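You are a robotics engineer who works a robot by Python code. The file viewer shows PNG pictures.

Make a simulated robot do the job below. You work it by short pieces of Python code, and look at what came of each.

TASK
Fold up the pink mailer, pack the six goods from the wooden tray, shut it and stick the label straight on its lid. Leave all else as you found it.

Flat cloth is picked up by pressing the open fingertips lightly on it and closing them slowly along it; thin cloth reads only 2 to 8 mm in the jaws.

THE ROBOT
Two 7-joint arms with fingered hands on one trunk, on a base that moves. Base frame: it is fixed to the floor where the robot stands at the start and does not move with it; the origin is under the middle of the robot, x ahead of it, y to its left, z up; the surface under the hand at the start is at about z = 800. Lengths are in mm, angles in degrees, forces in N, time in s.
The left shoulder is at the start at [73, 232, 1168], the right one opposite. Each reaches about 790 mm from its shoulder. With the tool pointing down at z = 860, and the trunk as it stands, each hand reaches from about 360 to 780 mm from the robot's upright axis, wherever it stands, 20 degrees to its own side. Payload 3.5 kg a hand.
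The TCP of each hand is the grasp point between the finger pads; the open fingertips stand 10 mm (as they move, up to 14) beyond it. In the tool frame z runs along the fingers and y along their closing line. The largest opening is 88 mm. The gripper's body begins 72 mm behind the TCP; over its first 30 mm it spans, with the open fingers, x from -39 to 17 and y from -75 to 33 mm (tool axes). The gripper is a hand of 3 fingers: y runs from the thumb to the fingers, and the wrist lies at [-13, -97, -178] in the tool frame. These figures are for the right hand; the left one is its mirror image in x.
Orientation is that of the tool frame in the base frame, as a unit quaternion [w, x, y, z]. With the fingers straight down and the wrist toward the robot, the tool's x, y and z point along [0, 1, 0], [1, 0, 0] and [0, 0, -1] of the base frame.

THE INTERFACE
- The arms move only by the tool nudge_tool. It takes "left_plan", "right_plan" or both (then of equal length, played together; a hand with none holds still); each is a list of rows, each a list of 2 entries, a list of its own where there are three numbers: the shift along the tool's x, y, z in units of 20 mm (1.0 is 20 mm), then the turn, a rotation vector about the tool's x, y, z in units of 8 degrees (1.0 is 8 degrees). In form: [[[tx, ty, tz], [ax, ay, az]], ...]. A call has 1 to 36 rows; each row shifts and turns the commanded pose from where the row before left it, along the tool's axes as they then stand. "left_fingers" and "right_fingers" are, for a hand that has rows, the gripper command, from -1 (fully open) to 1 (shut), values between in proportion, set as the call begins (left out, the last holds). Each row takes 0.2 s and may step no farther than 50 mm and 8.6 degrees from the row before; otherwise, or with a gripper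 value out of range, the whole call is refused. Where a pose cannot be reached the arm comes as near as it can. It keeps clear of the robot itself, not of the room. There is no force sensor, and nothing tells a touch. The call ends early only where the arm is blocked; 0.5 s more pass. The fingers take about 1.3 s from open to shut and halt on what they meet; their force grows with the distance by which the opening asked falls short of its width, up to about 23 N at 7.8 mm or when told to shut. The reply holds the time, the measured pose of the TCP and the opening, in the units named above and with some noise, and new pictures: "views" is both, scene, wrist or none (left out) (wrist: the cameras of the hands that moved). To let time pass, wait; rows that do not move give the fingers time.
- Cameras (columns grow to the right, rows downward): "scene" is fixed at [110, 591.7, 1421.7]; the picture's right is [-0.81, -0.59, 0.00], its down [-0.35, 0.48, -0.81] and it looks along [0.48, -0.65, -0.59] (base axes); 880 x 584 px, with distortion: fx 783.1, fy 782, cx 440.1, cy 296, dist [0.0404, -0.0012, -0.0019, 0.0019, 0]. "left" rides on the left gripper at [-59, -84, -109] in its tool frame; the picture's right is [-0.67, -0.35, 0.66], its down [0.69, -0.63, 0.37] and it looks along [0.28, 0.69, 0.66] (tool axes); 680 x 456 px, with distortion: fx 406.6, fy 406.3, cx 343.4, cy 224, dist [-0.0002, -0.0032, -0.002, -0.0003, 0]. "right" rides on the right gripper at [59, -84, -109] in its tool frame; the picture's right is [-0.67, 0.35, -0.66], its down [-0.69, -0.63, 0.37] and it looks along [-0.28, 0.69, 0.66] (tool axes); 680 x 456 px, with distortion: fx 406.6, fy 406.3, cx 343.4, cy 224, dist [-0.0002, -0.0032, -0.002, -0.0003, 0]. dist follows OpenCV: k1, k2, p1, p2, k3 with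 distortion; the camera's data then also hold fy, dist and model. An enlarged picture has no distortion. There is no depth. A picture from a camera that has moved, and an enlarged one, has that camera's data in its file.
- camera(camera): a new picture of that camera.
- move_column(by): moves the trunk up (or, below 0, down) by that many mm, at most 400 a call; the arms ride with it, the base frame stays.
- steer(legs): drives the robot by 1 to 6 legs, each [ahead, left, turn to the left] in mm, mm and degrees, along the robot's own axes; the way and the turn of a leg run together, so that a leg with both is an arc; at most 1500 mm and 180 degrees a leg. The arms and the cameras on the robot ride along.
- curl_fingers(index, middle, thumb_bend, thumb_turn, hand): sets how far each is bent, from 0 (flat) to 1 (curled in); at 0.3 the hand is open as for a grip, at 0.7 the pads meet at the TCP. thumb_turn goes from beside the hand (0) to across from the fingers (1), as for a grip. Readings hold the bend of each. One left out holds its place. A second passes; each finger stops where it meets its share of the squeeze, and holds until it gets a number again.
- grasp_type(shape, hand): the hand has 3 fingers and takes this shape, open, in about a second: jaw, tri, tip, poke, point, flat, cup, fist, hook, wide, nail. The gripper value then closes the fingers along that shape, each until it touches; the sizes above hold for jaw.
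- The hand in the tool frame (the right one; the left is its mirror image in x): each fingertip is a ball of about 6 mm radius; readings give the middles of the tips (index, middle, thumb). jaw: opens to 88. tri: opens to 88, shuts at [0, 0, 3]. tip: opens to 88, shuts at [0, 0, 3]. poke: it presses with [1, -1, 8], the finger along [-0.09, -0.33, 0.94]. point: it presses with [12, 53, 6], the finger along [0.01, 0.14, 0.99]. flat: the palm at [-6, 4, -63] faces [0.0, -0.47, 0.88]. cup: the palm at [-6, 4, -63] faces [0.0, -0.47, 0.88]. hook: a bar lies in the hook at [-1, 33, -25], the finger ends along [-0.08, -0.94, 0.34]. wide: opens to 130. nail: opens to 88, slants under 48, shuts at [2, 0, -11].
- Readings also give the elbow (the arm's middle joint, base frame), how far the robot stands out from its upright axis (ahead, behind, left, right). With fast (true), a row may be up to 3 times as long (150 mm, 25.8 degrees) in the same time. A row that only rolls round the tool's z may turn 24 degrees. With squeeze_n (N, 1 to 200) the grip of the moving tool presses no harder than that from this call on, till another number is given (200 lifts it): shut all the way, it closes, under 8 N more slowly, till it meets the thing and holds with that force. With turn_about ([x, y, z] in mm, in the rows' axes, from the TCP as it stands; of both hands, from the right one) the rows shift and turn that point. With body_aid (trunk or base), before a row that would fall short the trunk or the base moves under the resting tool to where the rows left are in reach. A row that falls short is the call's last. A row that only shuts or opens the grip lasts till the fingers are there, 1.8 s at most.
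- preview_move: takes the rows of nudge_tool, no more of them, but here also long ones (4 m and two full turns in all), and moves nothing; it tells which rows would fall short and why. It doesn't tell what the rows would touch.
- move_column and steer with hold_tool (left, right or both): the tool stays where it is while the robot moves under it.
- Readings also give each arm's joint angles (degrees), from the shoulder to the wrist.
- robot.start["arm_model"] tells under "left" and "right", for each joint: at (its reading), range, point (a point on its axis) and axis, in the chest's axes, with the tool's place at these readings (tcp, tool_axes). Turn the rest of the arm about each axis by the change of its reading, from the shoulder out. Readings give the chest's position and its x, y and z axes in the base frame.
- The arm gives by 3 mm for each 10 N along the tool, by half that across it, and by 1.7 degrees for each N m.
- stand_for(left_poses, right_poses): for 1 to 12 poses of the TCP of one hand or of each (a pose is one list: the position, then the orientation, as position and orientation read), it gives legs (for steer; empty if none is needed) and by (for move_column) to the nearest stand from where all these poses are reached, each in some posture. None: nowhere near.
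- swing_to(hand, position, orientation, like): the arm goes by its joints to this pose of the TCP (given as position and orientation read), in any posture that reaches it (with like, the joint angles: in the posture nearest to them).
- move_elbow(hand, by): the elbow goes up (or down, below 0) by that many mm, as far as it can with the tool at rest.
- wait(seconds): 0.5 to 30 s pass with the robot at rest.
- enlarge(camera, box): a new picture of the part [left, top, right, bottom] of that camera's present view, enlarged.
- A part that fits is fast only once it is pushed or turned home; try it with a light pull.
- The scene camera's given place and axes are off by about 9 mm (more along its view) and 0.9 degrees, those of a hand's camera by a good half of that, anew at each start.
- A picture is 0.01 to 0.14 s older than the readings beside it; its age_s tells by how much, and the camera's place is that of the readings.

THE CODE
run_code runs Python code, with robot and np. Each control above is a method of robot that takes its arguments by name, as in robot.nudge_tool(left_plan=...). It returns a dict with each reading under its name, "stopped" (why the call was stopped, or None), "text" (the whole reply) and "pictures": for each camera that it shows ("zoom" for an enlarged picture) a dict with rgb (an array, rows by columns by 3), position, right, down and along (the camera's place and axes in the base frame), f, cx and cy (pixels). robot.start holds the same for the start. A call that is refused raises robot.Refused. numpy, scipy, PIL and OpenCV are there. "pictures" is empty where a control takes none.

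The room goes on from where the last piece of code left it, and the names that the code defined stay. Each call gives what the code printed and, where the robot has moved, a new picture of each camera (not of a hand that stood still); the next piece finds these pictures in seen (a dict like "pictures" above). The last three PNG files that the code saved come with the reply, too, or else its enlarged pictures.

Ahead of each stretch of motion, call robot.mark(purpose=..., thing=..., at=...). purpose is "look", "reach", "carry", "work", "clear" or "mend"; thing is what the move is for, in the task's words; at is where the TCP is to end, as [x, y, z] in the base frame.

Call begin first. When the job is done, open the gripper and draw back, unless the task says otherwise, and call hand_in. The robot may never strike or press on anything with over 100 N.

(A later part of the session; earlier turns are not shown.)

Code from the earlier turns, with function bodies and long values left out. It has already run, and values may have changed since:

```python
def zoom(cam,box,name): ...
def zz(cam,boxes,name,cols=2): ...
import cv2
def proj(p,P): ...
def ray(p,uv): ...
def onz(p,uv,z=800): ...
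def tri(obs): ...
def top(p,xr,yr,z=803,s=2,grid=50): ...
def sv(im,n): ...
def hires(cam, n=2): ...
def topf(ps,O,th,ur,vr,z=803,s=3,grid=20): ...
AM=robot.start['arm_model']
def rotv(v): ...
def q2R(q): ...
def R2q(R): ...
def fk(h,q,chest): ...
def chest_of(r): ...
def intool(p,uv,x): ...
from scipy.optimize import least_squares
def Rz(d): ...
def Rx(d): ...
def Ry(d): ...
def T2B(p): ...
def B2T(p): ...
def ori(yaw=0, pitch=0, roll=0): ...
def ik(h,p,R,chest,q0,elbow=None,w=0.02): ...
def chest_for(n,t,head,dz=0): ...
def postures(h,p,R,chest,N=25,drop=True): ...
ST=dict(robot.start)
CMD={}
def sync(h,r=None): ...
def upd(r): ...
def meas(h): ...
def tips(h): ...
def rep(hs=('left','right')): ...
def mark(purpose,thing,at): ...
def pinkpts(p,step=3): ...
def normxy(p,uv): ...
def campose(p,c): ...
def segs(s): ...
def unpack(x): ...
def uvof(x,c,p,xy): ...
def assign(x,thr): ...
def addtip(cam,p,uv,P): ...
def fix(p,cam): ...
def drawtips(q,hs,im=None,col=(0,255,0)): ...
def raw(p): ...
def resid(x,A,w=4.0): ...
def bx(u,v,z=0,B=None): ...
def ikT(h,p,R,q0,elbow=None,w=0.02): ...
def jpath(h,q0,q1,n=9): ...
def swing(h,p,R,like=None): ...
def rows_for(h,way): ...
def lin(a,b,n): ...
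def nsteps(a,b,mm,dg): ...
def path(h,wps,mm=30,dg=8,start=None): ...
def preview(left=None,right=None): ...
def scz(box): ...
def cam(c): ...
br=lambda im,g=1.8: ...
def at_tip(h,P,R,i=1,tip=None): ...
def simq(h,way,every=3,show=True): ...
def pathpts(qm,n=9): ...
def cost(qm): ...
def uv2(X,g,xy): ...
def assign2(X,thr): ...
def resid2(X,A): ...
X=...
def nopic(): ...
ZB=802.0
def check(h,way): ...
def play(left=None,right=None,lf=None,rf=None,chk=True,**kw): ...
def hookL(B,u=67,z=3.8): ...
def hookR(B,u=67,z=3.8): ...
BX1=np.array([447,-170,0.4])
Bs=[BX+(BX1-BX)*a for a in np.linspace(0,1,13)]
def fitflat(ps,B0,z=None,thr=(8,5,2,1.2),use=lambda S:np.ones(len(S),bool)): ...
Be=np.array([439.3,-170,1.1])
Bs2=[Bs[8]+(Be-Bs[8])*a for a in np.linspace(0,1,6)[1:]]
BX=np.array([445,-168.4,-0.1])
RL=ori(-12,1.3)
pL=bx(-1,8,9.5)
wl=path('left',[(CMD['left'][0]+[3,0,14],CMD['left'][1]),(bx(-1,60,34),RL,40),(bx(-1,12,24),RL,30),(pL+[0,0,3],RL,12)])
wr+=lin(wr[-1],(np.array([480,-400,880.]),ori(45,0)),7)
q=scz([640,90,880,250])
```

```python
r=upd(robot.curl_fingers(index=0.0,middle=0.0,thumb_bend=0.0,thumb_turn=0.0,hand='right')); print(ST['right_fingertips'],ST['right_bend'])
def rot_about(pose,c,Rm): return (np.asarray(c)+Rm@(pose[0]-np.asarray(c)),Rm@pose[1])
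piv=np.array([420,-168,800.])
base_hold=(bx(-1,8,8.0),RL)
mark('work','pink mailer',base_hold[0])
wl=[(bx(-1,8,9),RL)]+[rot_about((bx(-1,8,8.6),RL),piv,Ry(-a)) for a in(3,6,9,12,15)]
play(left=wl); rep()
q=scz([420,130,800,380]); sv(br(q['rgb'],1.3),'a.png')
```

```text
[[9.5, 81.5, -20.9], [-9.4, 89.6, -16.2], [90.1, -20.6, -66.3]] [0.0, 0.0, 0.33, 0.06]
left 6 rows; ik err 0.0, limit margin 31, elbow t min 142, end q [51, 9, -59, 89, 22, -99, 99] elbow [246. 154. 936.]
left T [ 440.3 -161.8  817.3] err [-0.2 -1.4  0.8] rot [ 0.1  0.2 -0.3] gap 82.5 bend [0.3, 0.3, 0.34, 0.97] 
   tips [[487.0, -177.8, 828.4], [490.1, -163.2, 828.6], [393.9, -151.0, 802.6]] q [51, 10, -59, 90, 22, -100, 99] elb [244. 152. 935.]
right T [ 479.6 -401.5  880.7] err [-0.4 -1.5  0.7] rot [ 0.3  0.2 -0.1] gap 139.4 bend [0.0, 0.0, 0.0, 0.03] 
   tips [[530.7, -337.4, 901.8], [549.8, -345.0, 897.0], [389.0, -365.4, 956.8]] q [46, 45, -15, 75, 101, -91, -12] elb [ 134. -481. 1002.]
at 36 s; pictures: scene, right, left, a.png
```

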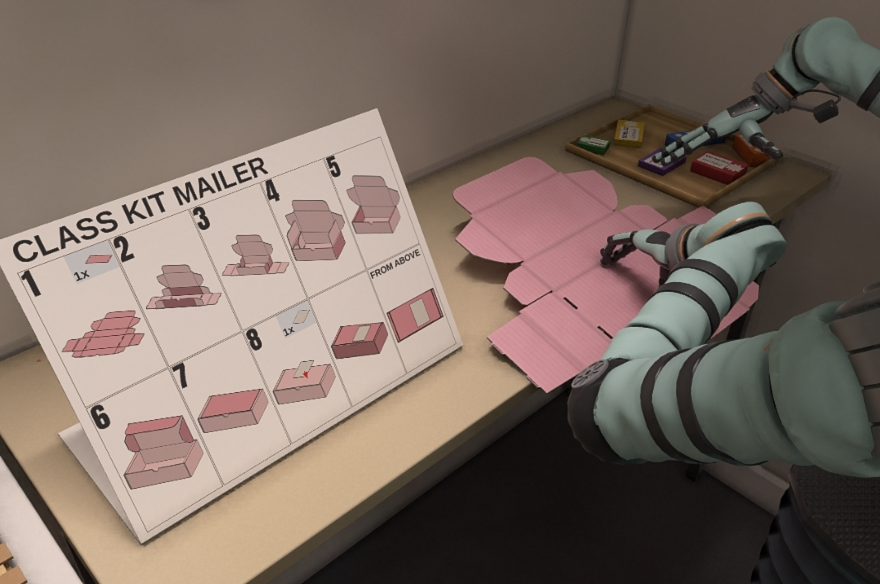

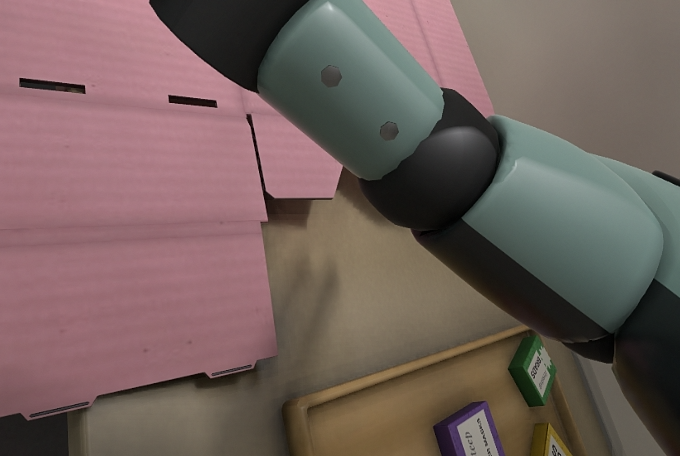

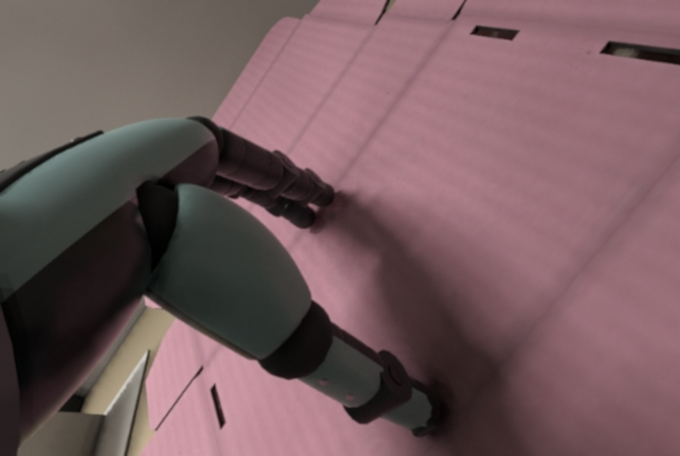

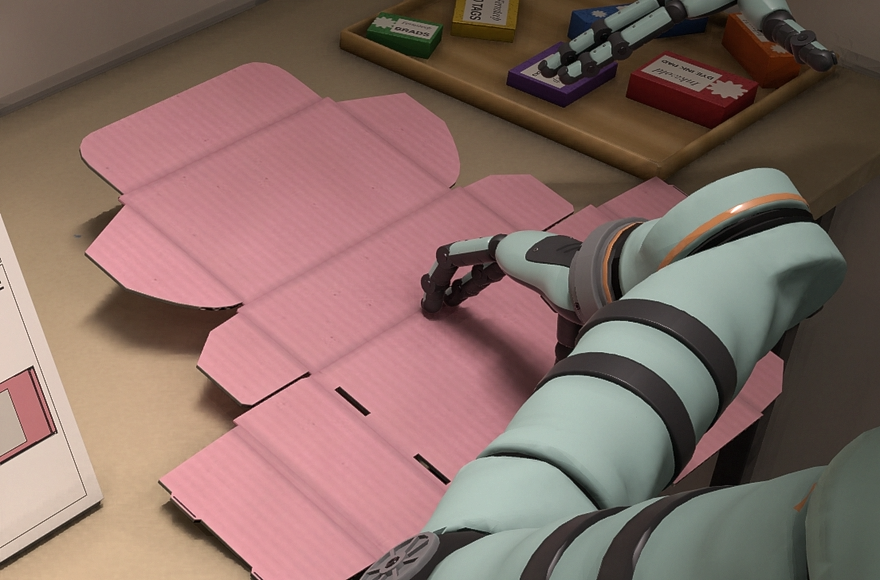

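```python
ZM=800.9; TK=1.15
def mir(P): return [(u,-v) for u,v in P]
def sym(P): return P+mir(P)[::-1]
earB=[(59.5,105),(59.5,153.5),(63.5,157.6),(99.5,157.6),(113.5,132),(115.5,105)]
earF=[(-u,v) for u,v in earB]
wing=[(120,96.5),(121.5,106),(126,116),(134,127),(147,138.5),(167,149.1),(202.8,149.1),(220.4,96.5)]
outer=[(-57,108.5),(-58.3,114),(-58.3,169.5),(58.3,169.5),(58.3,114),(57,108.5)]
strip=[(-54.2,169.5),(-53.9,176),(53.9,176),(54.2,169.5)]
inner=[(-53.9,176),(-50.8,235.4),(-40.5,235.4),(-39,238.5),(-20.5,238.5),(-19,235.4),(19,235.4),(20.5,238.5),(39,238.5),(40.5,235.4),(50.8,235.4),(53.9,176)]
PAN={ # name:(parent, hinge point, axis (positive folds up), polygon)
'base':(None,None,None,sym([(-57,108.5),(57,108.5)])),
'F':('base',(-57,0),(0,1),sym([(-57,105),(-117.7,105)])),
'B':('base',(57,0),(0,-1),sym([(57,105),(118,105)])),
'lid':('B',(118,0),(0,-1),sym([(118,96.5),(227.5,96.5)])),
'tuck':('lid',(227.5,0),(0,-1),sym([(227.5,92.7),(260,92.7),(271,89.7),(279.5,81.5),(282.6,70)]))}
for sd,g in(('L',1),('R',-1)):
    m=(lambda P:P) if g==1 else mir
    PAN['eF'+sd]=('F',(0,105*g),(g,0),m(earF)); PAN['eB'+sd]=('B',(0,105*g),(g,0),m(earB)); PAN['w'+sd]=('lid',(0,96.5*g),(g,0),m(wing))
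    PAN['o'+sd]=('base',(0,108.5*g),(g,0),m(outer)); PAN['s'+sd]=('o'+sd,(0,169.5*g),(g,0),m(strip)); PAN['i'+sd]=('s'+sd,(0,176*g),(g,0),m(inner))
BOX=dict(n=445,t=-168.4,th=-0.1,z=0,pitch=0,roll=0,**{k:0. for k in PAN if k!='base'})
def frames(S):
    Rb=Rz(S['th'])@Ry(-S['pitch'])@Rx(S['roll']); F={'base':(Rb,np.array([S['n'],S['t'],ZM+S['z']]))}
    for k,(par,hp,ax,_) in PAN.items():
        if par is None: continue
        Rp,tp=F[par]; Rk=rotv(np.array([ax[0],ax[1],0.])*np.radians(S[k])); h_=np.array([hp[0],hp[1],0.])
        F[k]=(Rp@Rk,Rp@(h_-Rk@h_)+tp)
    return F
def pp(S,k,u,v,w=0):
    R,t_=frames(S)[k]; return R@np.array([u,v,w],float)+t_
def polys(S,w=0):
    F=frames(S); return {k:np.c_[np.array(PAN[k][3]),np.full(len(PAN[k][3]),w)]@F[k][0].T+F[k][1] for k in PAN}
def overlay(q,S,im=None,col=(0,255,0),only=None):
    im=q['rgb'].copy() if im is None else im
    for k,P in polys(S).items():
        if only and k not in only: continue
        for a,b_ in zip(P,np.roll(P,-1,0)):
            L=a+(b_-a)*np.linspace(0,1,6)[:,None]; d=L-q['position']; ok=(d@q['along'])/np.linalg.norm(d,axis=1)>0.55
            uv=proj(q,L)
            for i in range(5):
                if ok[i] and ok[i+1] and np.abs(uv[i:i+2]).max()<9000: cv2.line(im,tuple((uv[i]*16).astype(int).tolist()),tuple((uv[i+1]*16).astype(int).tolist()),col,1,cv2.LINE_AA,4)
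    return im
def fitpts(S,obs,free,prior=None):
    # obs: (picture, pixel, panel, u, v[, w])
    S=dict(S); x0=np.array([S[k] for k in free],float)
    def f(x):
        S.update(zip(free,x)); r=[]
        for o in obs:
            P=pp(S,*o[2:]); r.append(np.cross(P-o[0]['position'],ray(o[0],o[1])))
        return np.concatenate(r+[(x-x0)*np.array([(prior or {}).get(k,0.003) for k in free])])
    s_=least_squares(f,x0); r=f(s_.x)[:3*len(obs)].reshape(-1,3)
    print({k:round(float(S[k]),1) for k in free},'res',np.linalg.norm(r,axis=1).round(1)); return S
obs=[(q,(160,484),'iL',50.8,235.4,TK),(q,(197,369),'eBL',99.5,157.6,TK),(q,(84,255),'wL',202.8,149.1,TK),(q,(411,93),'wR',202.8,-149.1,TK),(q,(531,175),'eBR',99.5,-157.6,TK),(q,(662,178),'iR',50.8,-235.4,TK),(q,(335,390),'base',41.6,104.2,TK),(q,(414,457),'base',-17.9,104.2,TK),(q,(308,374),'B',59.5,105,TK),(q,(118,201),'lid',227.5,96.5,TK)]
qr=cam('right'); obs+=[(qr,(276,356),'iR',50.8,-235.4,TK),(qr,(334,198),'eBR',99.5,-157.6,TK),(qr,(216,107),'base',41.6,-104.2,TK)]
S=dict(BOX,pitch=13,z=6)
S=fitpts(S,obs,['n','t','th','z','pitch','B','lid','oL','oR'])
print([pp(S,'eBR',u,-157.6,-TK).round(1) for u in(64,99.5)],pp(S,'B',105,-100,-TK).round(1),pp(S,'oR',58,-169,-TK).round(1))
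sv(overlay(q,S,br(q['rgb'],1.3)),'a.png')
```

```text
{'n': 441.4, 't': -166.9, 'th': -0.3, 'z': 7.6, 'pitch': 11.4, 'B': 2.0, 'lid': -1.4, 'oL': -0.6, 'oR': 0.4} res [1.3 1.7 0.7 3.3 1.  2.2 0.8 0.3 1.6 1.8 0.6 2.  1.1]
[array([ 503.5, -324.9,  820.2]), array([ 538.1, -325.1,  828.4])] [ 543.7 -267.5  829.7] [ 497.5 -336.3  819.2]
at 36 s; pictures: a.png
```

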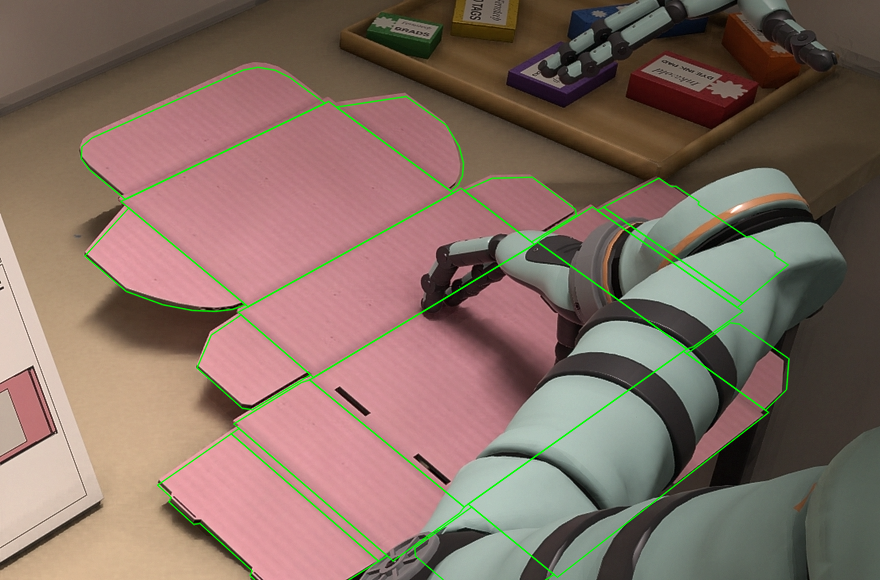

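```python
from scipy.optimize import brentq
def finger_poly(mcp,tip,L):
    d=np.array(tip)-mcp; D=np.hypot(d[1],d[2])
    def chain(a): 
        an=np.cumsum([0,a,0.7*a]); return np.cumsum(np.c_[np.cos(an),np.sin(an)]*np.array(L)[:,None],0)
    g=lambda a:np.linalg.norm(chain(a)[-1])-D
    a=0 if g(0)<=0 else (1.9 if g(1.9)>0 else brentq(g,0,1.9)); C=chain(a)
    rot=np.arctan2(d[2],d[1])-np.arctan2(C[-1,1],C[-1,0]); c,s_=np.cos(rot),np.sin(rot); C=C@np.array([[c,s_],[-s_,c]])*D/np.linalg.norm(C[-1])
    fr=np.cumsum(L)/sum(L); return [np.array(mcp,float)]+[mcp+np.array([d[0]*f,y,z]) for f,(y,z) in zip(fr,C)]
def hand_spheres(h,ft=None):
    ft=np.array(ST[h+'_fingertips'] if ft is None else ft,float); g=np.array([1 if h=='right' else -1,1,1]); ft=ft*g; out=[]
    def cap(n,a,b_,r0,r1,st=5):
        a=np.array(a,float);b_=np.array(b_,float);k=max(2,int(np.linalg.norm(b_-a)/st)+1)
        for f in np.linspace(0,1,k): out.append((n,(a+(b_-a)*f)*g,r0+(r1-r0)*f))
    for n,mcp,tip,L in(('index',np.array([7,21,-67.]),ft[0],(41,22,13)),('middle',np.array([-11,23,-70.]),ft[1],(47,25,14))):
        P=finger_poly(mcp,tip,L); cap(n,P[0],P[1],8,7.5); cap(n,P[1],P[2],7.5,7); cap(n,P[2],P[3],7,6,4)
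    cmc=np.array([5,-23,-74.]); d=ft[2]-cmc; mid=cmc+d*0.5
    cap('thumb',cmc,mid,13,11); cap('thumb',mid,ft[2],8,6.5)
    cap('palm',(7,19,-68),(0,-35,-100),11,16,8); cap('palm',(-13,21,-72),(-22,-35,-100),11,16,8)
    cap('wrist',(-13,-55,-122),(-13,-97,-178),36,55,15); cap('camera',(59,-95,-119),(59,-99,-123),22,22); cap('camera',(20,-70,-125),(59,-97,-121),10,10,10)
    return [o[0] for o in out],np.array([o[1] for o in out]),np.array([o[2] for o in out])
def d_poly(P,k,F):
    R,t_=F[k]; q=(P-t_)@R; V=np.array(PAN[k][3],float); W=np.roll(V,-1,0); e=W-V
    w=q[:,None,:2]-V; tt=np.clip((w*e).sum(-1)/(e*e).sum(-1),0,1); d=np.linalg.norm(w-tt[...,None]*e,axis=-1).min(1)
    cr=((V[:,1]>q[:,1:2])!=(W[:,1]>q[:,1:2]))&(q[:,0:1]<(e[:,0])*(q[:,1:2]-V[:,1])/np.where(e[:,1]==0,1e-9,e[:,1])+V[:,0])
    d[cr.sum(1)%2==1]=0
    return np.hypot(d,np.maximum(np.abs(q[:,2])-TK,0))
def d_box(P,lo,hi): return np.linalg.norm(np.maximum(np.maximum(np.array(lo)-P,P-np.array(hi)),0),axis=1)
def d_card(P):
    a=np.array([518,800.]);b_=np.array([662,1068.]);c=np.array([715,800.]); ds=[]
    for s0,s1 in((a,b_),(b_,c)):
        w=P[:,[0,2]]-s0;e=s1-s0;tt=np.clip(w@e/(e@e),0,1); ds.append(np.linalg.norm(w-tt[:,None]*e,axis=1))
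    return np.hypot(np.minimum(*ds),np.maximum(86-P[:,1],0))
OBST={'table':lambda P:d_box(P,(418,-690,772),(875,540,800)),'tray':lambda P:d_box(P,(500,-680,800),(790,-428,822)),'goods':lambda P:d_box(P,(510,-670,800),(780,-440,836)),'card':d_card,'wallR':lambda P:P[:,1]+688,'wallB':lambda P:872-P[:,0]}
def world_spheres(h,pose,ft=None):
    N,C,r=hand_spheres(h,ft); return N,pose[0]+C@pose[1].T,r
def clear(h,pose,S=None,ft=None,other=None,lim=8,oft=None):
    N,P,r=world_spheres(h,pose,ft); N=np.array(N); D={k:f(P)-r for k,f in OBST.items()}
    if S is not None:
        F=frames(S); D.update({k:d_poly(P,k,F)-r for k in PAN})
    if other is not None:
        _,Q,r2=world_spheres('left' if h=='right' else 'right',other,oft); D['other']=(np.linalg.norm(P[:,None]-Q,axis=-1)-r2).min(1)-r-15
    res=[]
    for k,d in D.items():
        for n in dict.fromkeys(N):
            m=d[N==n].min()
            if m<lim: res.append('%s/%s %.0f'%(n,k,m))
    return ', '.join(res)
# flat hand: fingers' slope is 41 deg with the tool straight down
def fl(yaw,slope,roll=0):
    R=ori(yaw,41-slope); ax=R@np.array([0,np.cos(np.radians(41)),np.sin(np.radians(41))]); return rotv(ax*np.radians(roll))@R
Ss=dict(S)
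for yaw,sl in[(75,28),(80,30),(90,28)]:
    R=fl(yaw,sl); print(yaw,sl)
    for v in(-172,-140,-95):
        ps=at_tip('right',[442+100,-167+v,810],R,0); print('  ',v,(ps[0]+R@np.array(ST['right_fingertips'][1])).round(0),clear('right',ps,Ss,other=CMD['left']),ikT('right',*ps,ST['right_joint angles'])[1].round(1))
```

```text
75 28
   -172 [ 563. -335.  807.] index/table 4, middle/table 1, thumb/tray 3, thumb/goods -11, palm/goods 2, wrist/goods 6 38.3
   -140 [ 563. -303.  807.] index/table 4, middle/table 1, thumb/tray 6, wrist/goods 6, index/eBR 1 29.3
   -95 [ 563. -258.  807.] index/table 4, middle/table 1, index/B 5, middle/B 6, index/eBR -8, middle/eBR -7, palm/eBR 4, middle/wR 5, thumb/iR 5 18.2
80 30
   -172 [ 562. -334.  807.] index/table 4, middle/table 1, thumb/tray 7, thumb/goods -7, palm/goods 5 47.0
   -140 [ 562. -302.  807.] index/table 4, middle/table 1, index/eBR 1 38.2
   -95 [ 562. -257.  807.] index/table 4, middle/table 1, index/B 5, middle/B 5, index/eBR -8, middle/eBR -4, palm/eBR 5, middle/wR 3 27.5
90 28
   -172 [ 561. -330.  807.] index/table 4, middle/table 1, thumb/tray 3, thumb/goods -11, palm/goods 1, wrist/goods 6 71.0
   -140 [ 561. -298.  807.] index/table 4, middle/table 1, thumb/tray 4, thumb/goods 1, wrist/goods 6, index/eBR 3 62.6
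   -95 [ 561. -253.  807.] index/table 4, middle/table 1, index/B 6, middle/B 5, index/eBR -8, middle/eBR 2, palm/eBR 5, middle/wR 0 52.3
at 36 s; pictures: none, as the robot has not moved
```

```python
OBST['goods']=lambda P:np.minimum(d_box(P,(510,-670,800),(780,-515,836)),d_box(P,(600,-670,800),(780,-440,825)))
for yaw,sl in[(55,28),(62,30),(68,33),(75,37)]:
    R=fl(yaw,sl); print(yaw,sl); hd=np.array([np.cos(np.radians(yaw)),np.sin(np.radians(yaw)),0])
    for back in(85,45,0):
        ps=at_tip('right',np.array([442+106,-167-93,811])-hd*back,R,0); print('  ',back,(ps[0]+R@np.array(ST['right_fingertips'][1])).round(0),clear('right',ps,Ss,other=CMD['left'],lim=6),ikT('right',*ps,ST['right_joint angles'])[1].round(1))
for ang,yaw,sl in[(30,72,28),(50,80,25),(70,90,22),(90,95,20),(120,95,20)]:
    S2=dict(BOX,n=442,t=-167,B=ang,eBR=25); P=pp(S2,'B',104,-93,-7.2); ps=at_tip('right',P,fl(yaw,sl),0)
    print(ang,P.round(0),clear('right',ps,S2,other=base_hold,lim=5),ikT('right',*ps,ST['right_joint angles'])[1].round(1))
```

```text
55 28
   85 [ 520. -333.  808.] index/table 5, middle/table 2, index/eBR 5, index/oR -4, index/sR -7, index/iR -7, middle/iR 5 0.0
   45 [ 543. -300.  808.] index/table 5, middle/table 2, index/eBR -7, middle/eBR -7, index/oR 0, index/sR 4 0.0
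   0 [ 569. -264.  808.] index/table 5, middle/table 2, index/B 2, index/eBR -8, middle/eBR -8 0.0
62 30
   85 [ 529. -336.  808.] index/table 5, middle/table 2, index/oR 3, index/sR 3, index/iR -2 0.0
   45 [ 548. -301.  808.] index/table 5, middle/table 2, index/eBR -7, middle/eBR -6 0.0
   0 [ 569. -261.  808.] index/table 5, middle/table 2, index/B 2, middle/B 6, index/eBR -8, middle/eBR -8, middle/wR 4 0.0
68 33
   85 [ 537. -338.  807.] index/table 5, middle/table 1 1.3
   45 [ 552. -301.  807.] index/table 5, middle/table 1, index/eBR -6, middle/eBR -3 0.0
   0 [ 569. -259.  807.] index/table 5, middle/table 1, index/B 2, middle/B 5, index/eBR -7, middle/eBR -4, middle/wR 1 0.1
75 37
   85 [ 546. -339.  807.] index/table 5, middle/table 1 19.1
   45 [ 557. -300.  807.] index/table 5, middle/table 1, index/eBR -5, middle/eBR 4 14.9
   0 [ 568. -257.  807.] index/table 5, middle/table 1, index/B 2, middle/B 4, index/eBR -8, middle/eBR 1, middle/wR -4 12.4
30 [ 543. -260.  818.] index/B -7, middle/B 1, middle/lid 4, index/eBR -8, middle/eBR 2, palm/eBR 1, middle/wR -4 9.2
50 [ 535. -260.  832.] index/B -5, index/eBR -5, middle/wR -0 22.5
70 [ 522. -260.  843.] index/B -2, index/eBR -2 38.9
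90 [ 506. -260.  848.] index/B 0, index/eBR 1 41.9
120 [ 482. -260.  845.] index/B 0, index/eBR 2 27.5
at 36 s; pictures: none, as the robot has not moved
```

```python
mark('reach','pink mailer',(480,-400,880))
r=upd(robot.move_column(by=-90,hold_tool='both')); print(r['stopped'],ST['chest position'],ST['chest axes'],ST['trunk travel left (down, up)']); rep()
for yaw,sl in[(80,28),(90,28)]:
    R=fl(yaw,sl); hd=np.array([np.cos(np.radians(yaw)),np.sin(np.radians(yaw)),0])
    print([ikT('right',*at_tip('right',np.array([442+106,-167-93,811])-hd*back,R,0),ST['right_joint angles'])[1].round(1) for back in(85,45,0)])
for ang,yaw,sl in[(30,80,28),(50,85,25),(70,90,22),(90,95,20),(120,95,20)]:
    S2=dict(BOX,n=442,t=-167,B=ang,eBR=25); P=pp(S2,'B',104,-93,-7.2); print(ang,ikT('right',*at_tip('right',P,fl(yaw,sl),0),ST['right_joint angles'])[1].round(1))
q=scz([420,130,800,380]); sv(overlay(q,Ss,br(q['rgb'],1.3)),'a.png')
```

```text
None [-20.0, -36.9, 1054.7] [[0.914, -0.3096, -0.2622], [0.3212, 0.947, 0.0014], [0.2478, -0.0855, 0.965]] [-138.0, 316.0]
left T [ 440.2 -159.3  818.8] err [-0.2  1.1  2.3] rot [ 0.2  0.4 -0.2] gap 79.5 bend [0.3, 0.3, 0.38, 0.97] 
   tips [[487.1, -175.2, 829.6], [490.1, -160.6, 829.8], [396.0, -148.8, 805.0]] q [56, 4, -45, 107, 31, -126, 96] elb [266. 120. 826.]
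right T [ 478.9 -399.7  880.8] err [-1.1  0.3  0.8] rot [ 0.3  0.  -0.1] gap 139.4 bend [0.0, 0.0, 0.0, 0.03] 
   tips [[530.7, -336.8, 902.5], [549.0, -343.2, 897.2], [388.1, -363.6, 956.7]] q [54, 58, -12, 90, 113, -100, 4] elb [ 156. -522.  945.]
[np.float64(0.0), np.float64(0.0), np.float64(0.0)]
[np.float64(31.2), np.float64(19.7), np.float64(8.7)]
30 0.0
50 0.0
70 0.0
90 0.0
120 0.0
at 41 s; pictures: scene, a.png
```

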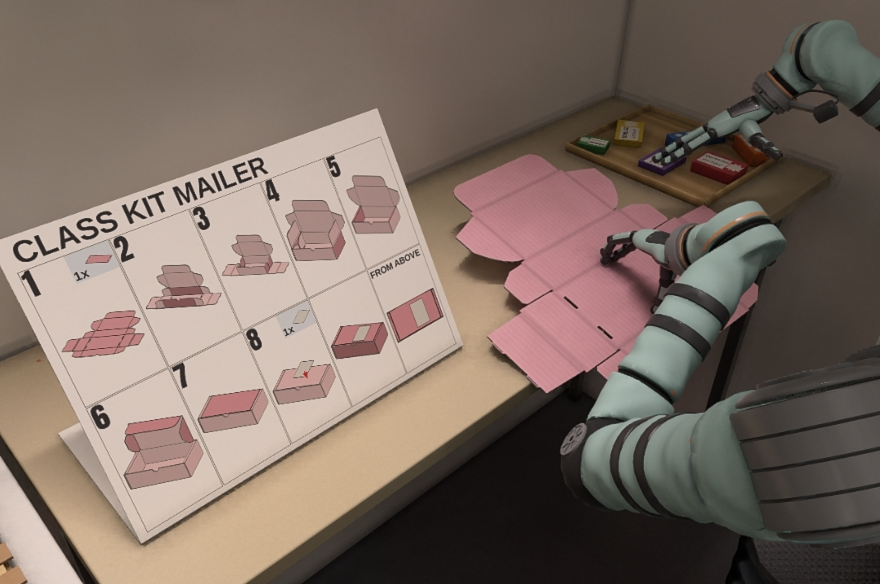

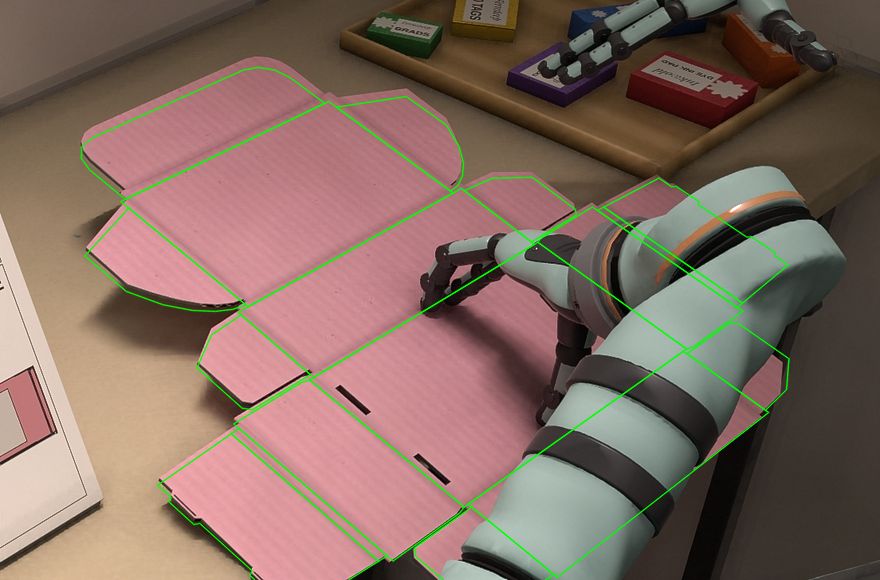

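```python
def check(h,way):
    o=simq(h,way,show=False); lo,hi=np.array(AM[h]['range']).T
    e=max(a[1] for a in o); m=min(np.minimum(a[0]-lo,hi-a[0]).min() for a in o); et=min(a[2][3][1] for a in o)
    arm=np.vstack([a[2][3]+(a[2][5]-a[2][3])*np.linspace(0,0.85,8)[:,None] for a in o]); rad=np.tile(np.linspace(68,45,8),len(o))
    ca=min((OBST[k](arm)-rad).min() for k in('table','card','goods'))
    print(h,len(way),'rows; ik err %.1f, limit margin %.0f, elbow t min %.0f, forearm clear %.0f, end q'%(e,m,et,ca),o[-1][0].round(0).astype(int).tolist(),'elbow',o[-1][2][3].round(0))
    return e<3 and et>-605 and ca>10
R=fl(76,28); hd=np.array([np.cos(np.radians(76)),np.sin(np.radians(76)),0]); P0=np.array([547,-259,812.5])
W=[at_tip('right',P0-hd*88+[0,0,35],R,0)+(30,),at_tip('right',P0-hd*82,R,0)+(14,),at_tip('right',P0-hd*45,R,0)+(14,),at_tip('right',P0,R,0)+(8,)]
wr=path('right',W)
for w in wr[::2]: print(w[0].round(0),clear('right',w,Ss,other=CMD['left'],lim=4))
mark('reach','pink mailer',wr[-1][0])
play(right=wr); rep()
q=scz([520,130,800,314]); sv(br(q['rgb'],1.3),'a.png')
```

```text
[ 487. -404.  866.] 
[ 501. -411.  837.] 
[ 516. -418.  808.] 
[ 517. -415.  785.] 
[ 520. -401.  773.] middle/table 3
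[ 526. -377.  773.] middle/table 3, index/eBR -6, middle/eBR 3
[ 530. -362.  773.] middle/table 3, index/eBR -7, middle/eBR -0
[ 533. -348.  773.] middle/table 3, index/eBR -7, middle/eBR -3
[ 537. -333.  773.] middle/table 3, index/B -0, middle/B 3, index/eBR -8, middle/eBR -3, palm/eBR 4, middle/wR 0
right 17 rows; ik err 0.0, limit margin 35, elbow t min -512, forearm clear 55, end q [63, 35, -10, 51, 119, -107, -44] elbow [ 233. -426.  909.]
left T [ 440.4 -159.5  818.3] err [-0.1  0.9  1.8] rot [ 0.1  0.2 -0.2] gap 77.9 bend [0.3, 0.3, 0.38, 0.97] 
   tips [[487.2, -175.4, 829.4], [490.5, -161.3, 829.9], [396.0, -150.8, 804.6]] q [56, 4, -46, 107, 31, -126, 96] elb [266. 120. 826.]
right T [ 536.5 -336.   773.6] err [-0.4 -3.   0.3] rot [-0.1  0.1 -0. ] gap 139.5 bend [0.0, 0.0, 0.0, 0.03] 
   tips [[545.7, -261.5, 813.4], [565.9, -257.1, 809.4], [436.1, -367.2, 838.9]] q [63, 36, -12, 53, 121, -106, -43] elb [ 225. -433.  909.]
at 47 s; pictures: scene, right, a.png
```

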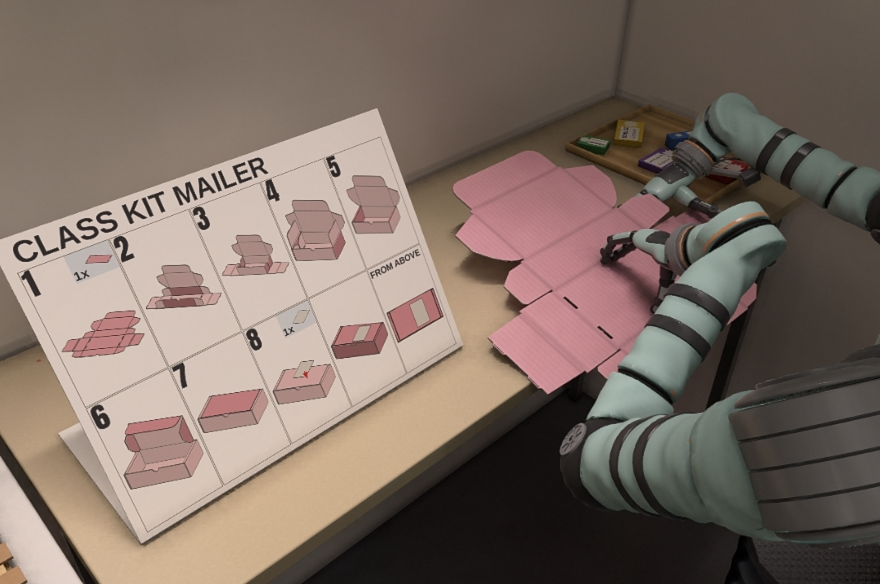

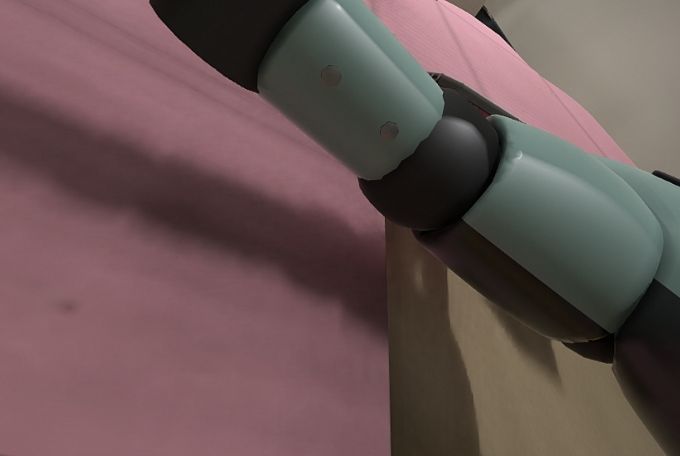

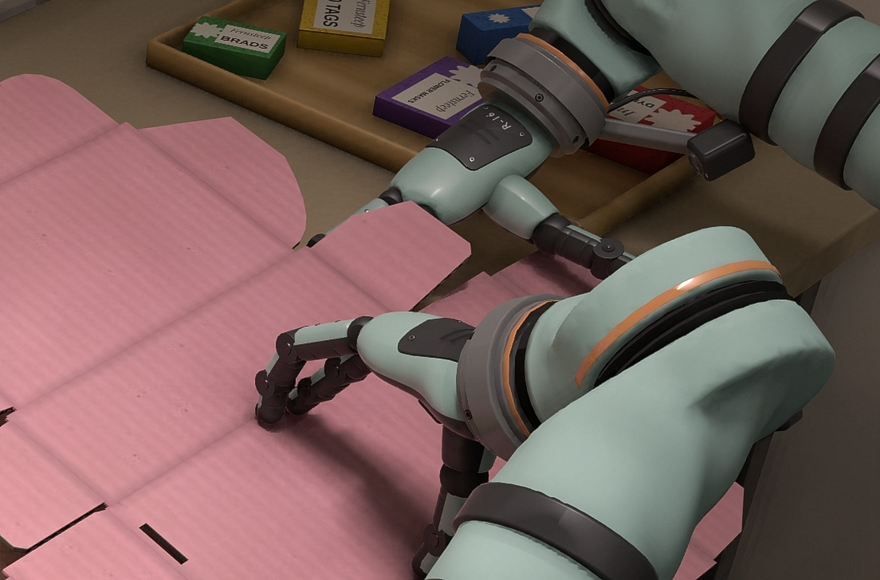

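```python
ML_=np.array([9.9,86.9,-14.5])
RLf=fl(-20,46)
up=(CMD['left'][0]+[0,0,22],CMD['left'][1])
pre=at_tip('left',(474,-165,868),RLf,tip=ML_)
mark('reach','pink mailer',at_tip('left',(474,-165,807),RLf,tip=ML_)[0])
wl=path('left',[(CMD['left'][0]+[0,0,10],CMD['left'][1],4),up+(12,),pre+(25,)])
for w in wl: print(w[0].round(0),clear('left',w,Ss,other=CMD['right'],lim=4))
play(left=wl)
r=upd(robot.grasp_type(shape='flat',hand='left')); rep(); print(ST['left_fingertips'])
q=scz([420,130,800,380]); sv(overlay(q,dict(BOX,n=443,t=-167.5),br(q['rgb'],1.3)),'a.png')
```

```text
[ 440. -160.  820.] thumb/base -1
[ 440. -160.  823.] thumb/base 2
[ 440. -160.  826.] 
[ 440. -160.  838.] 
[ 423. -155.  846.] 
[ 406. -150.  854.] 
[ 388. -144.  861.] 
left 7 rows; ik err 0.0, limit margin 3, elbow t min 28, forearm clear 85, end q [50, -20, -21, 111, 50, -159, 86] elbow [194.  28. 823.]
left T [ 389.1 -143.5  862.8] err [1.1 0.8 1.7] rot [-0.1 -0.   0.2] gap 0.2 bend [0.03, 0.02, 0.34, 0.16] 
   tips [[459.2, -178.6, 872.7], [475.5, -164.9, 869.2], [417.1, -198.1, 896.6]] q [87, 28, -61, 114, 92, -126, 126] elb [374. 171. 988.]
right T [ 536.4 -336.1  773.4] err [-0.5 -3.   0.1] rot [ 0.   0.1 -0. ] gap 139.3 bend [0.0, 0.0, 0.0, 0.03] 
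   tips [[543.4, -259.7, 816.9], [565.8, -257.2, 809.3], [436.0, -367.3, 838.7]] q [62, 36, -12, 53, 121, -106, -43] elb [ 228. -432.  905.]
[[-9.4, 76.7, -16.5], [9.0, 87.6, -14.0], [-42.0, 41.7, -37.5]]
at 52 s; pictures: scene, left, a.png
```

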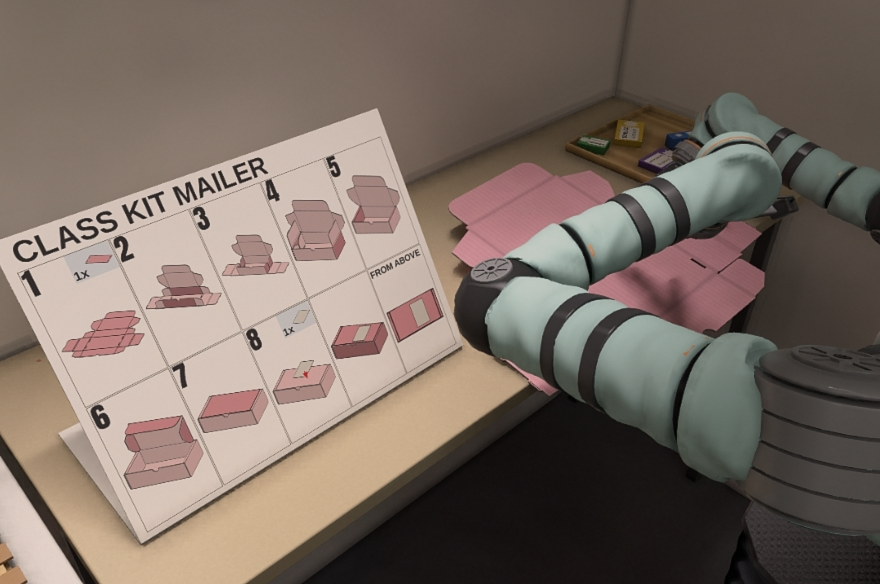

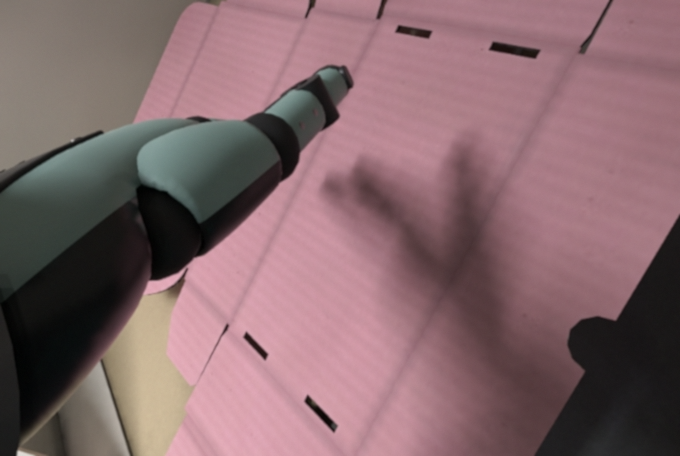

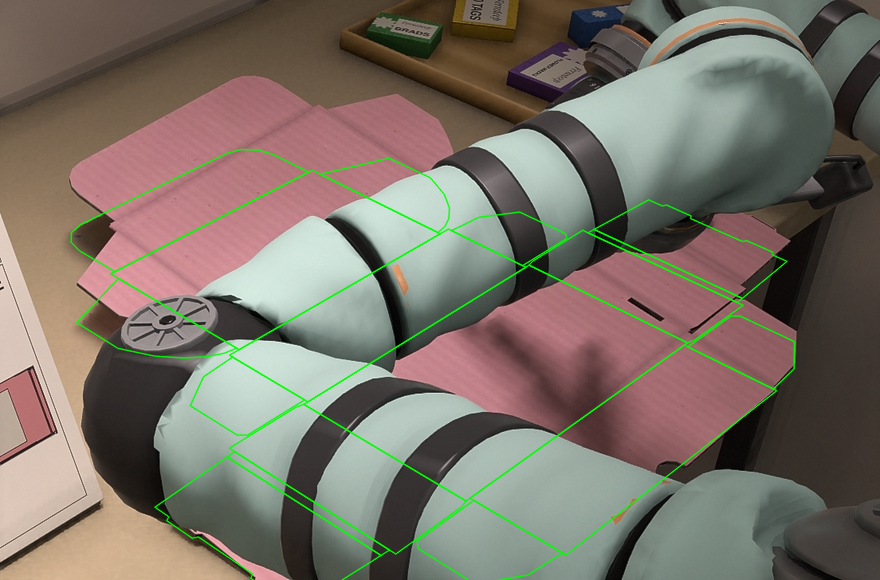

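```python
ql=cam('left')
obs=[(ql,(414,32),'base',29.8,-101.9,TK),(ql,(515,50),'base',-29.8,-101.9,TK),(ql,(256,345),'base',29.8,101.9,TK),(ql,(321,414),'base',-29.8,101.9,TK),(ql,(580,372),'F',-117.7,10,TK),(ql,(615,320),'F',-117.7,-10,TK),
(q,(646,309),'base',-29.8,-101.9,TK),(q,(398,95),'wR',202.8,-149.1,TK),(q,(76,283),'wL',202.8,149.1,TK),(q,(790,240),'iR',-50.8,-235.4,TK)]
S=fitpts(dict(BOX,pitch=10,z=8),obs,['n','t','th','z','pitch','roll','B'])
sv(overlay(ql,S),'a.png')
```

```text
{'n': 442.2, 't': -164.2, 'th': 0.4, 'z': 10.8, 'pitch': 8.2, 'roll': -3.5, 'B': 0.5} res [0.3 0.3 0.3 0.8 2.2 1.5 1.6 1.  1.  1.8]
at 52 s; pictures: a.png
```

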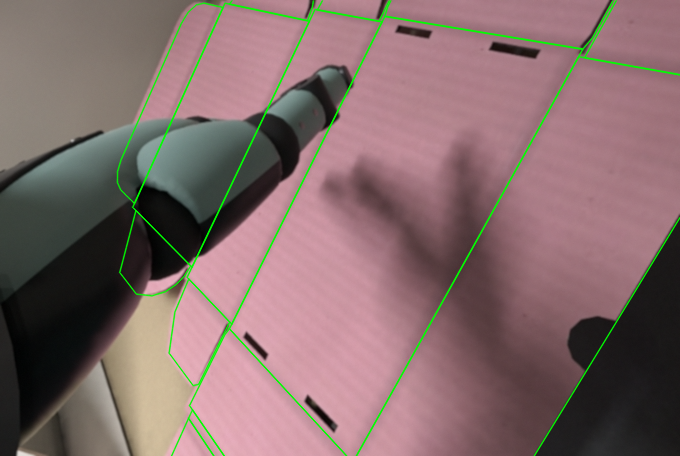

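```python
ML_=np.array(ST['left_fingertips'][1]); RLf=fl(-42,44)
BOX.update(n=442.5,t=-164.5,th=0.3)
mark('work','pink mailer',at_tip('left',(468,-170,806),RLf,tip=ML_)[0])
wl=path('left',[at_tip('left',(466,-170,832),RLf,tip=ML_)+(15,),at_tip('left',(468,-170,806),RLf,tip=ML_)+(5,)])
play(left=wl); rep()
q=scz([420,100,800,350]); sv(overlay(q,dict(BOX,B=30),br(q['rgb'],1.3),only=['lid','tuck','wL','wR','base']),'a.png')
```

```text
left 10 rows; ik err 0.0, limit margin 27, elbow t min 184, forearm clear 68, end q [70, 32, -57, 116, 71, -102, 84] elbow [346. 230. 915.]
left T [ 397.9 -117.9  798.6] err [ 1.5 -0.3  2. ] rot [-0.1 -0.7  0.1] gap 0.2 bend [0.01, 0.0, 0.32, 0.0] 
   tips [[450.7, -177.9, 812.8], [472.8, -172.2, 813.8], [412.1, -176.4, 835.8]] q [70, 33, -56, 117, 71, -103, 84] elb [344. 230. 911.]
right T [ 535.7 -335.9  773.3] err [-1.2 -2.8  0. ] rot [-0.1  0.3 -0.3] gap 137.0 bend [0.03, 0.0, 0.0, 0.03] 
   tips [[542.9, -263.9, 808.3], [564.8, -256.9, 809.3], [435.4, -366.6, 838.9]] q [62, 36, -12, 53, 121, -106, -43] elb [ 228. -434.  908.]
at 55 s; pictures: scene, left, a.png
```

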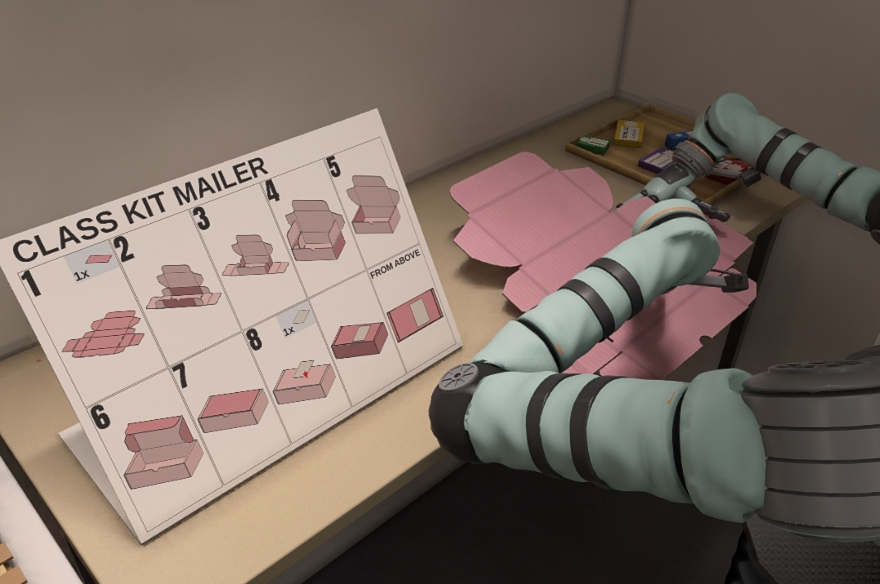

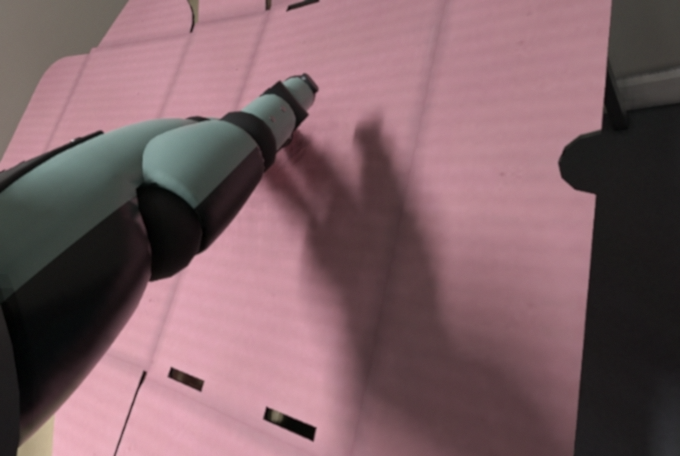

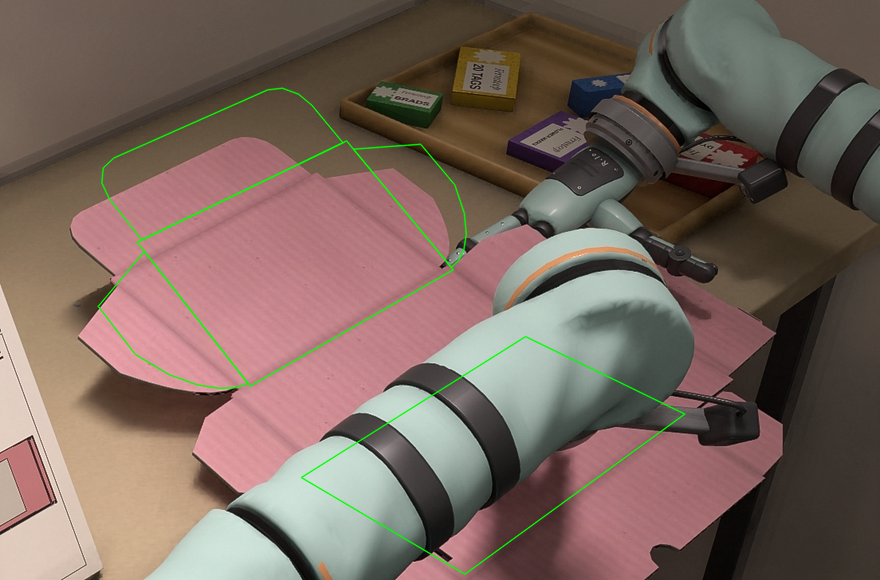

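```python
ql=cam('left')
obs=[(ql,(186,379),'base',29.8,101.9,TK),(ql,(290,424),'base',-29.8,101.9,TK),(ql,(597,194),'F',-117.7,10,TK),(ql,(603,131),'F',-117.7,-10,TK),(ql,(145,373),'B',59.5,105,TK),(ql,(290,9),'base',41.6,-99.6,TK),
(q,(393,168),'wR',202.8,-149.1,TK),(q,(77,337),'wL',202.8,149.1,TK),(q,(775,328),'iR',-50.8,-235.4,TK),(q,(192,454),'eBL',99.5,157.6,TK),(q,(112,277),'lid',227.5,96.5,TK),(q,(317,173),'lid',227.5,-96.5,TK)]
S=fitpts(dict(BOX,pitch=5,z=3,B=10),obs,['n','t','th','z','pitch','roll','B','lid'])
print(ST['left_fingertips'],ST['right_fingertips'])
sv(np.hstack([overlay(q,S),np.pad(overlay(ql,S),((0,q['rgb'].shape[0]-456),(0,0),(0,0)))]),'a.png')
```

```text
{'n': 443.4, 't': -163.4, 'th': 1.1, 'z': 3.1, 'pitch': 9.2, 'roll': -0.6, 'B': 2.6, 'lid': 4.1} res [0.3 1.2 1.5 1.4 2.2 0.9 0.8 0.5 1.9 1.2 0.9 1.1]
[[-9.3, 78.7, -17.6], [9.7, 91.3, -19.0], [-33.9, 48.0, -39.5]] [[10.9, 77.5, -18.1], [-8.6, 89.7, -16.5], [90.0, -38.6, -75.7]]
at 57 s; pictures: a.png
```

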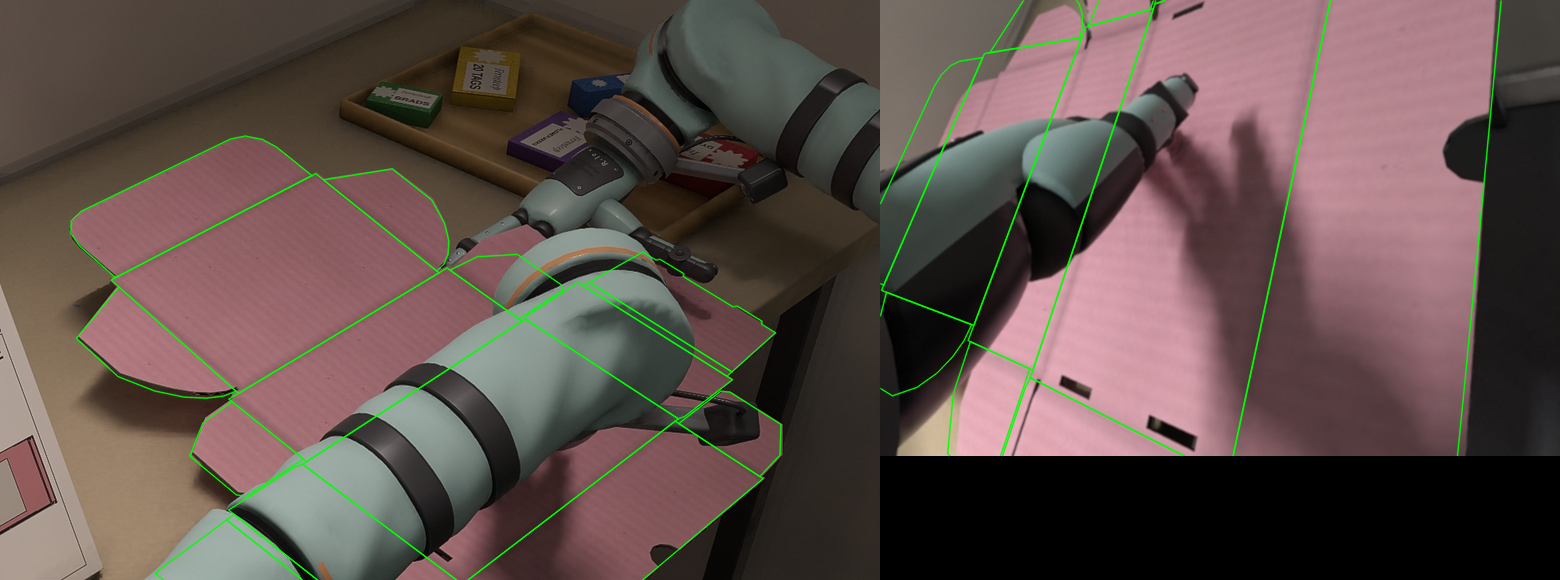

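```python
for dz in(-7,-4):
    play(left=path('left',[(CMD['left'][0]+[0,0,dz],CMD['left'][1],3.5)])); rep(); print(ST['left_fingertips'],ST['right_fingertips'])
    if min(tips('left')[:2,2])<808.9: break
q=scz([420,100,800,350]); sv(overlay(q,dict(BOX,n=443.4,t=-163.4,th=1.1,B=20),br(q['rgb'],1.3),only=['lid','tuck','wL','wR','base','F']),'a.png')
```

```text
left 2 rows; ik err 0.0, limit margin 28, elbow t min 230, forearm clear 64, end q [69, 32, -57, 115, 69, -102, 83] elbow [342. 230. 908.]
left T [ 397.7 -116.7  794.5] err [1.2 0.9 4.9] rot [-1.2 -1.5  0.3] gap 0.2 bend [0.01, 0.0, 0.32, 0.0] 
   tips [[451.2, -176.8, 810.4], [471.6, -170.3, 811.2], [411.4, -174.5, 833.0]] q [69, 33, -56, 118, 68, -102, 84] elb [340. 232. 910.]
right T [ 535.4 -335.8  772.8] err [-1.5 -2.8 -0.5] rot [-0.4  0.4 -0.4] gap 137.8 bend [0.0, 0.01, 0.0, 0.03] 
   tips [[541.7, -260.7, 810.9], [567.8, -259.0, 806.6], [435.1, -366.0, 838.8]] q [63, 36, -12, 53, 120, -106, -43] elb [ 228. -434.  908.]
[[-9.2, 79.6, -17.4], [9.2, 90.5, -18.3], [-33.9, 48.0, -39.5]] [[12.7, 80.8, -21.0], [-12.1, 87.8, -15.2], [90.0, -38.6, -75.7]]
left 2 rows; ik err 0.0, limit margin 29, elbow t min 230, forearm clear 64, end q [69, 32, -57, 115, 69, -101, 82] elbow [339. 231. 906.]
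left T [ 398.7 -118.5  790.4] err [ 2.3 -0.8  4.8] rot [-1.2 -1.8  0.4] gap 0.2 bend [0.0, 0.0, 0.32, 0.0] 
   tips [[451.8, -179.5, 807.6], [472.6, -171.9, 807.4], [412.4, -176.2, 829.0]] q [68, 33, -57, 118, 67, -101, 84] elb [339. 235. 908.]
right T [ 535.6 -336.4  773.2] err [-1.3 -3.4 -0.1] rot [-0.4  0.4 -0.5] gap 135.2 bend [0.02, 0.01, 0.0, 0.03] 
   tips [[539.6, -264.2, 804.8], [565.2, -258.7, 808.6], [435.3, -366.4, 839.2]] q [63, 36, -12, 53, 120, -106, -43] elb [ 229. -432.  908.]
[[-10.3, 79.9, -18.5], [9.2, 90.5, -18.3], [-33.9, 48.0, -39.5]] [[14.4, 76.1, -15.4], [-9.0, 88.4, -16.7], [90.0, -38.6, -75.7]]
at 60 s; pictures: scene, right, left, a.png
```

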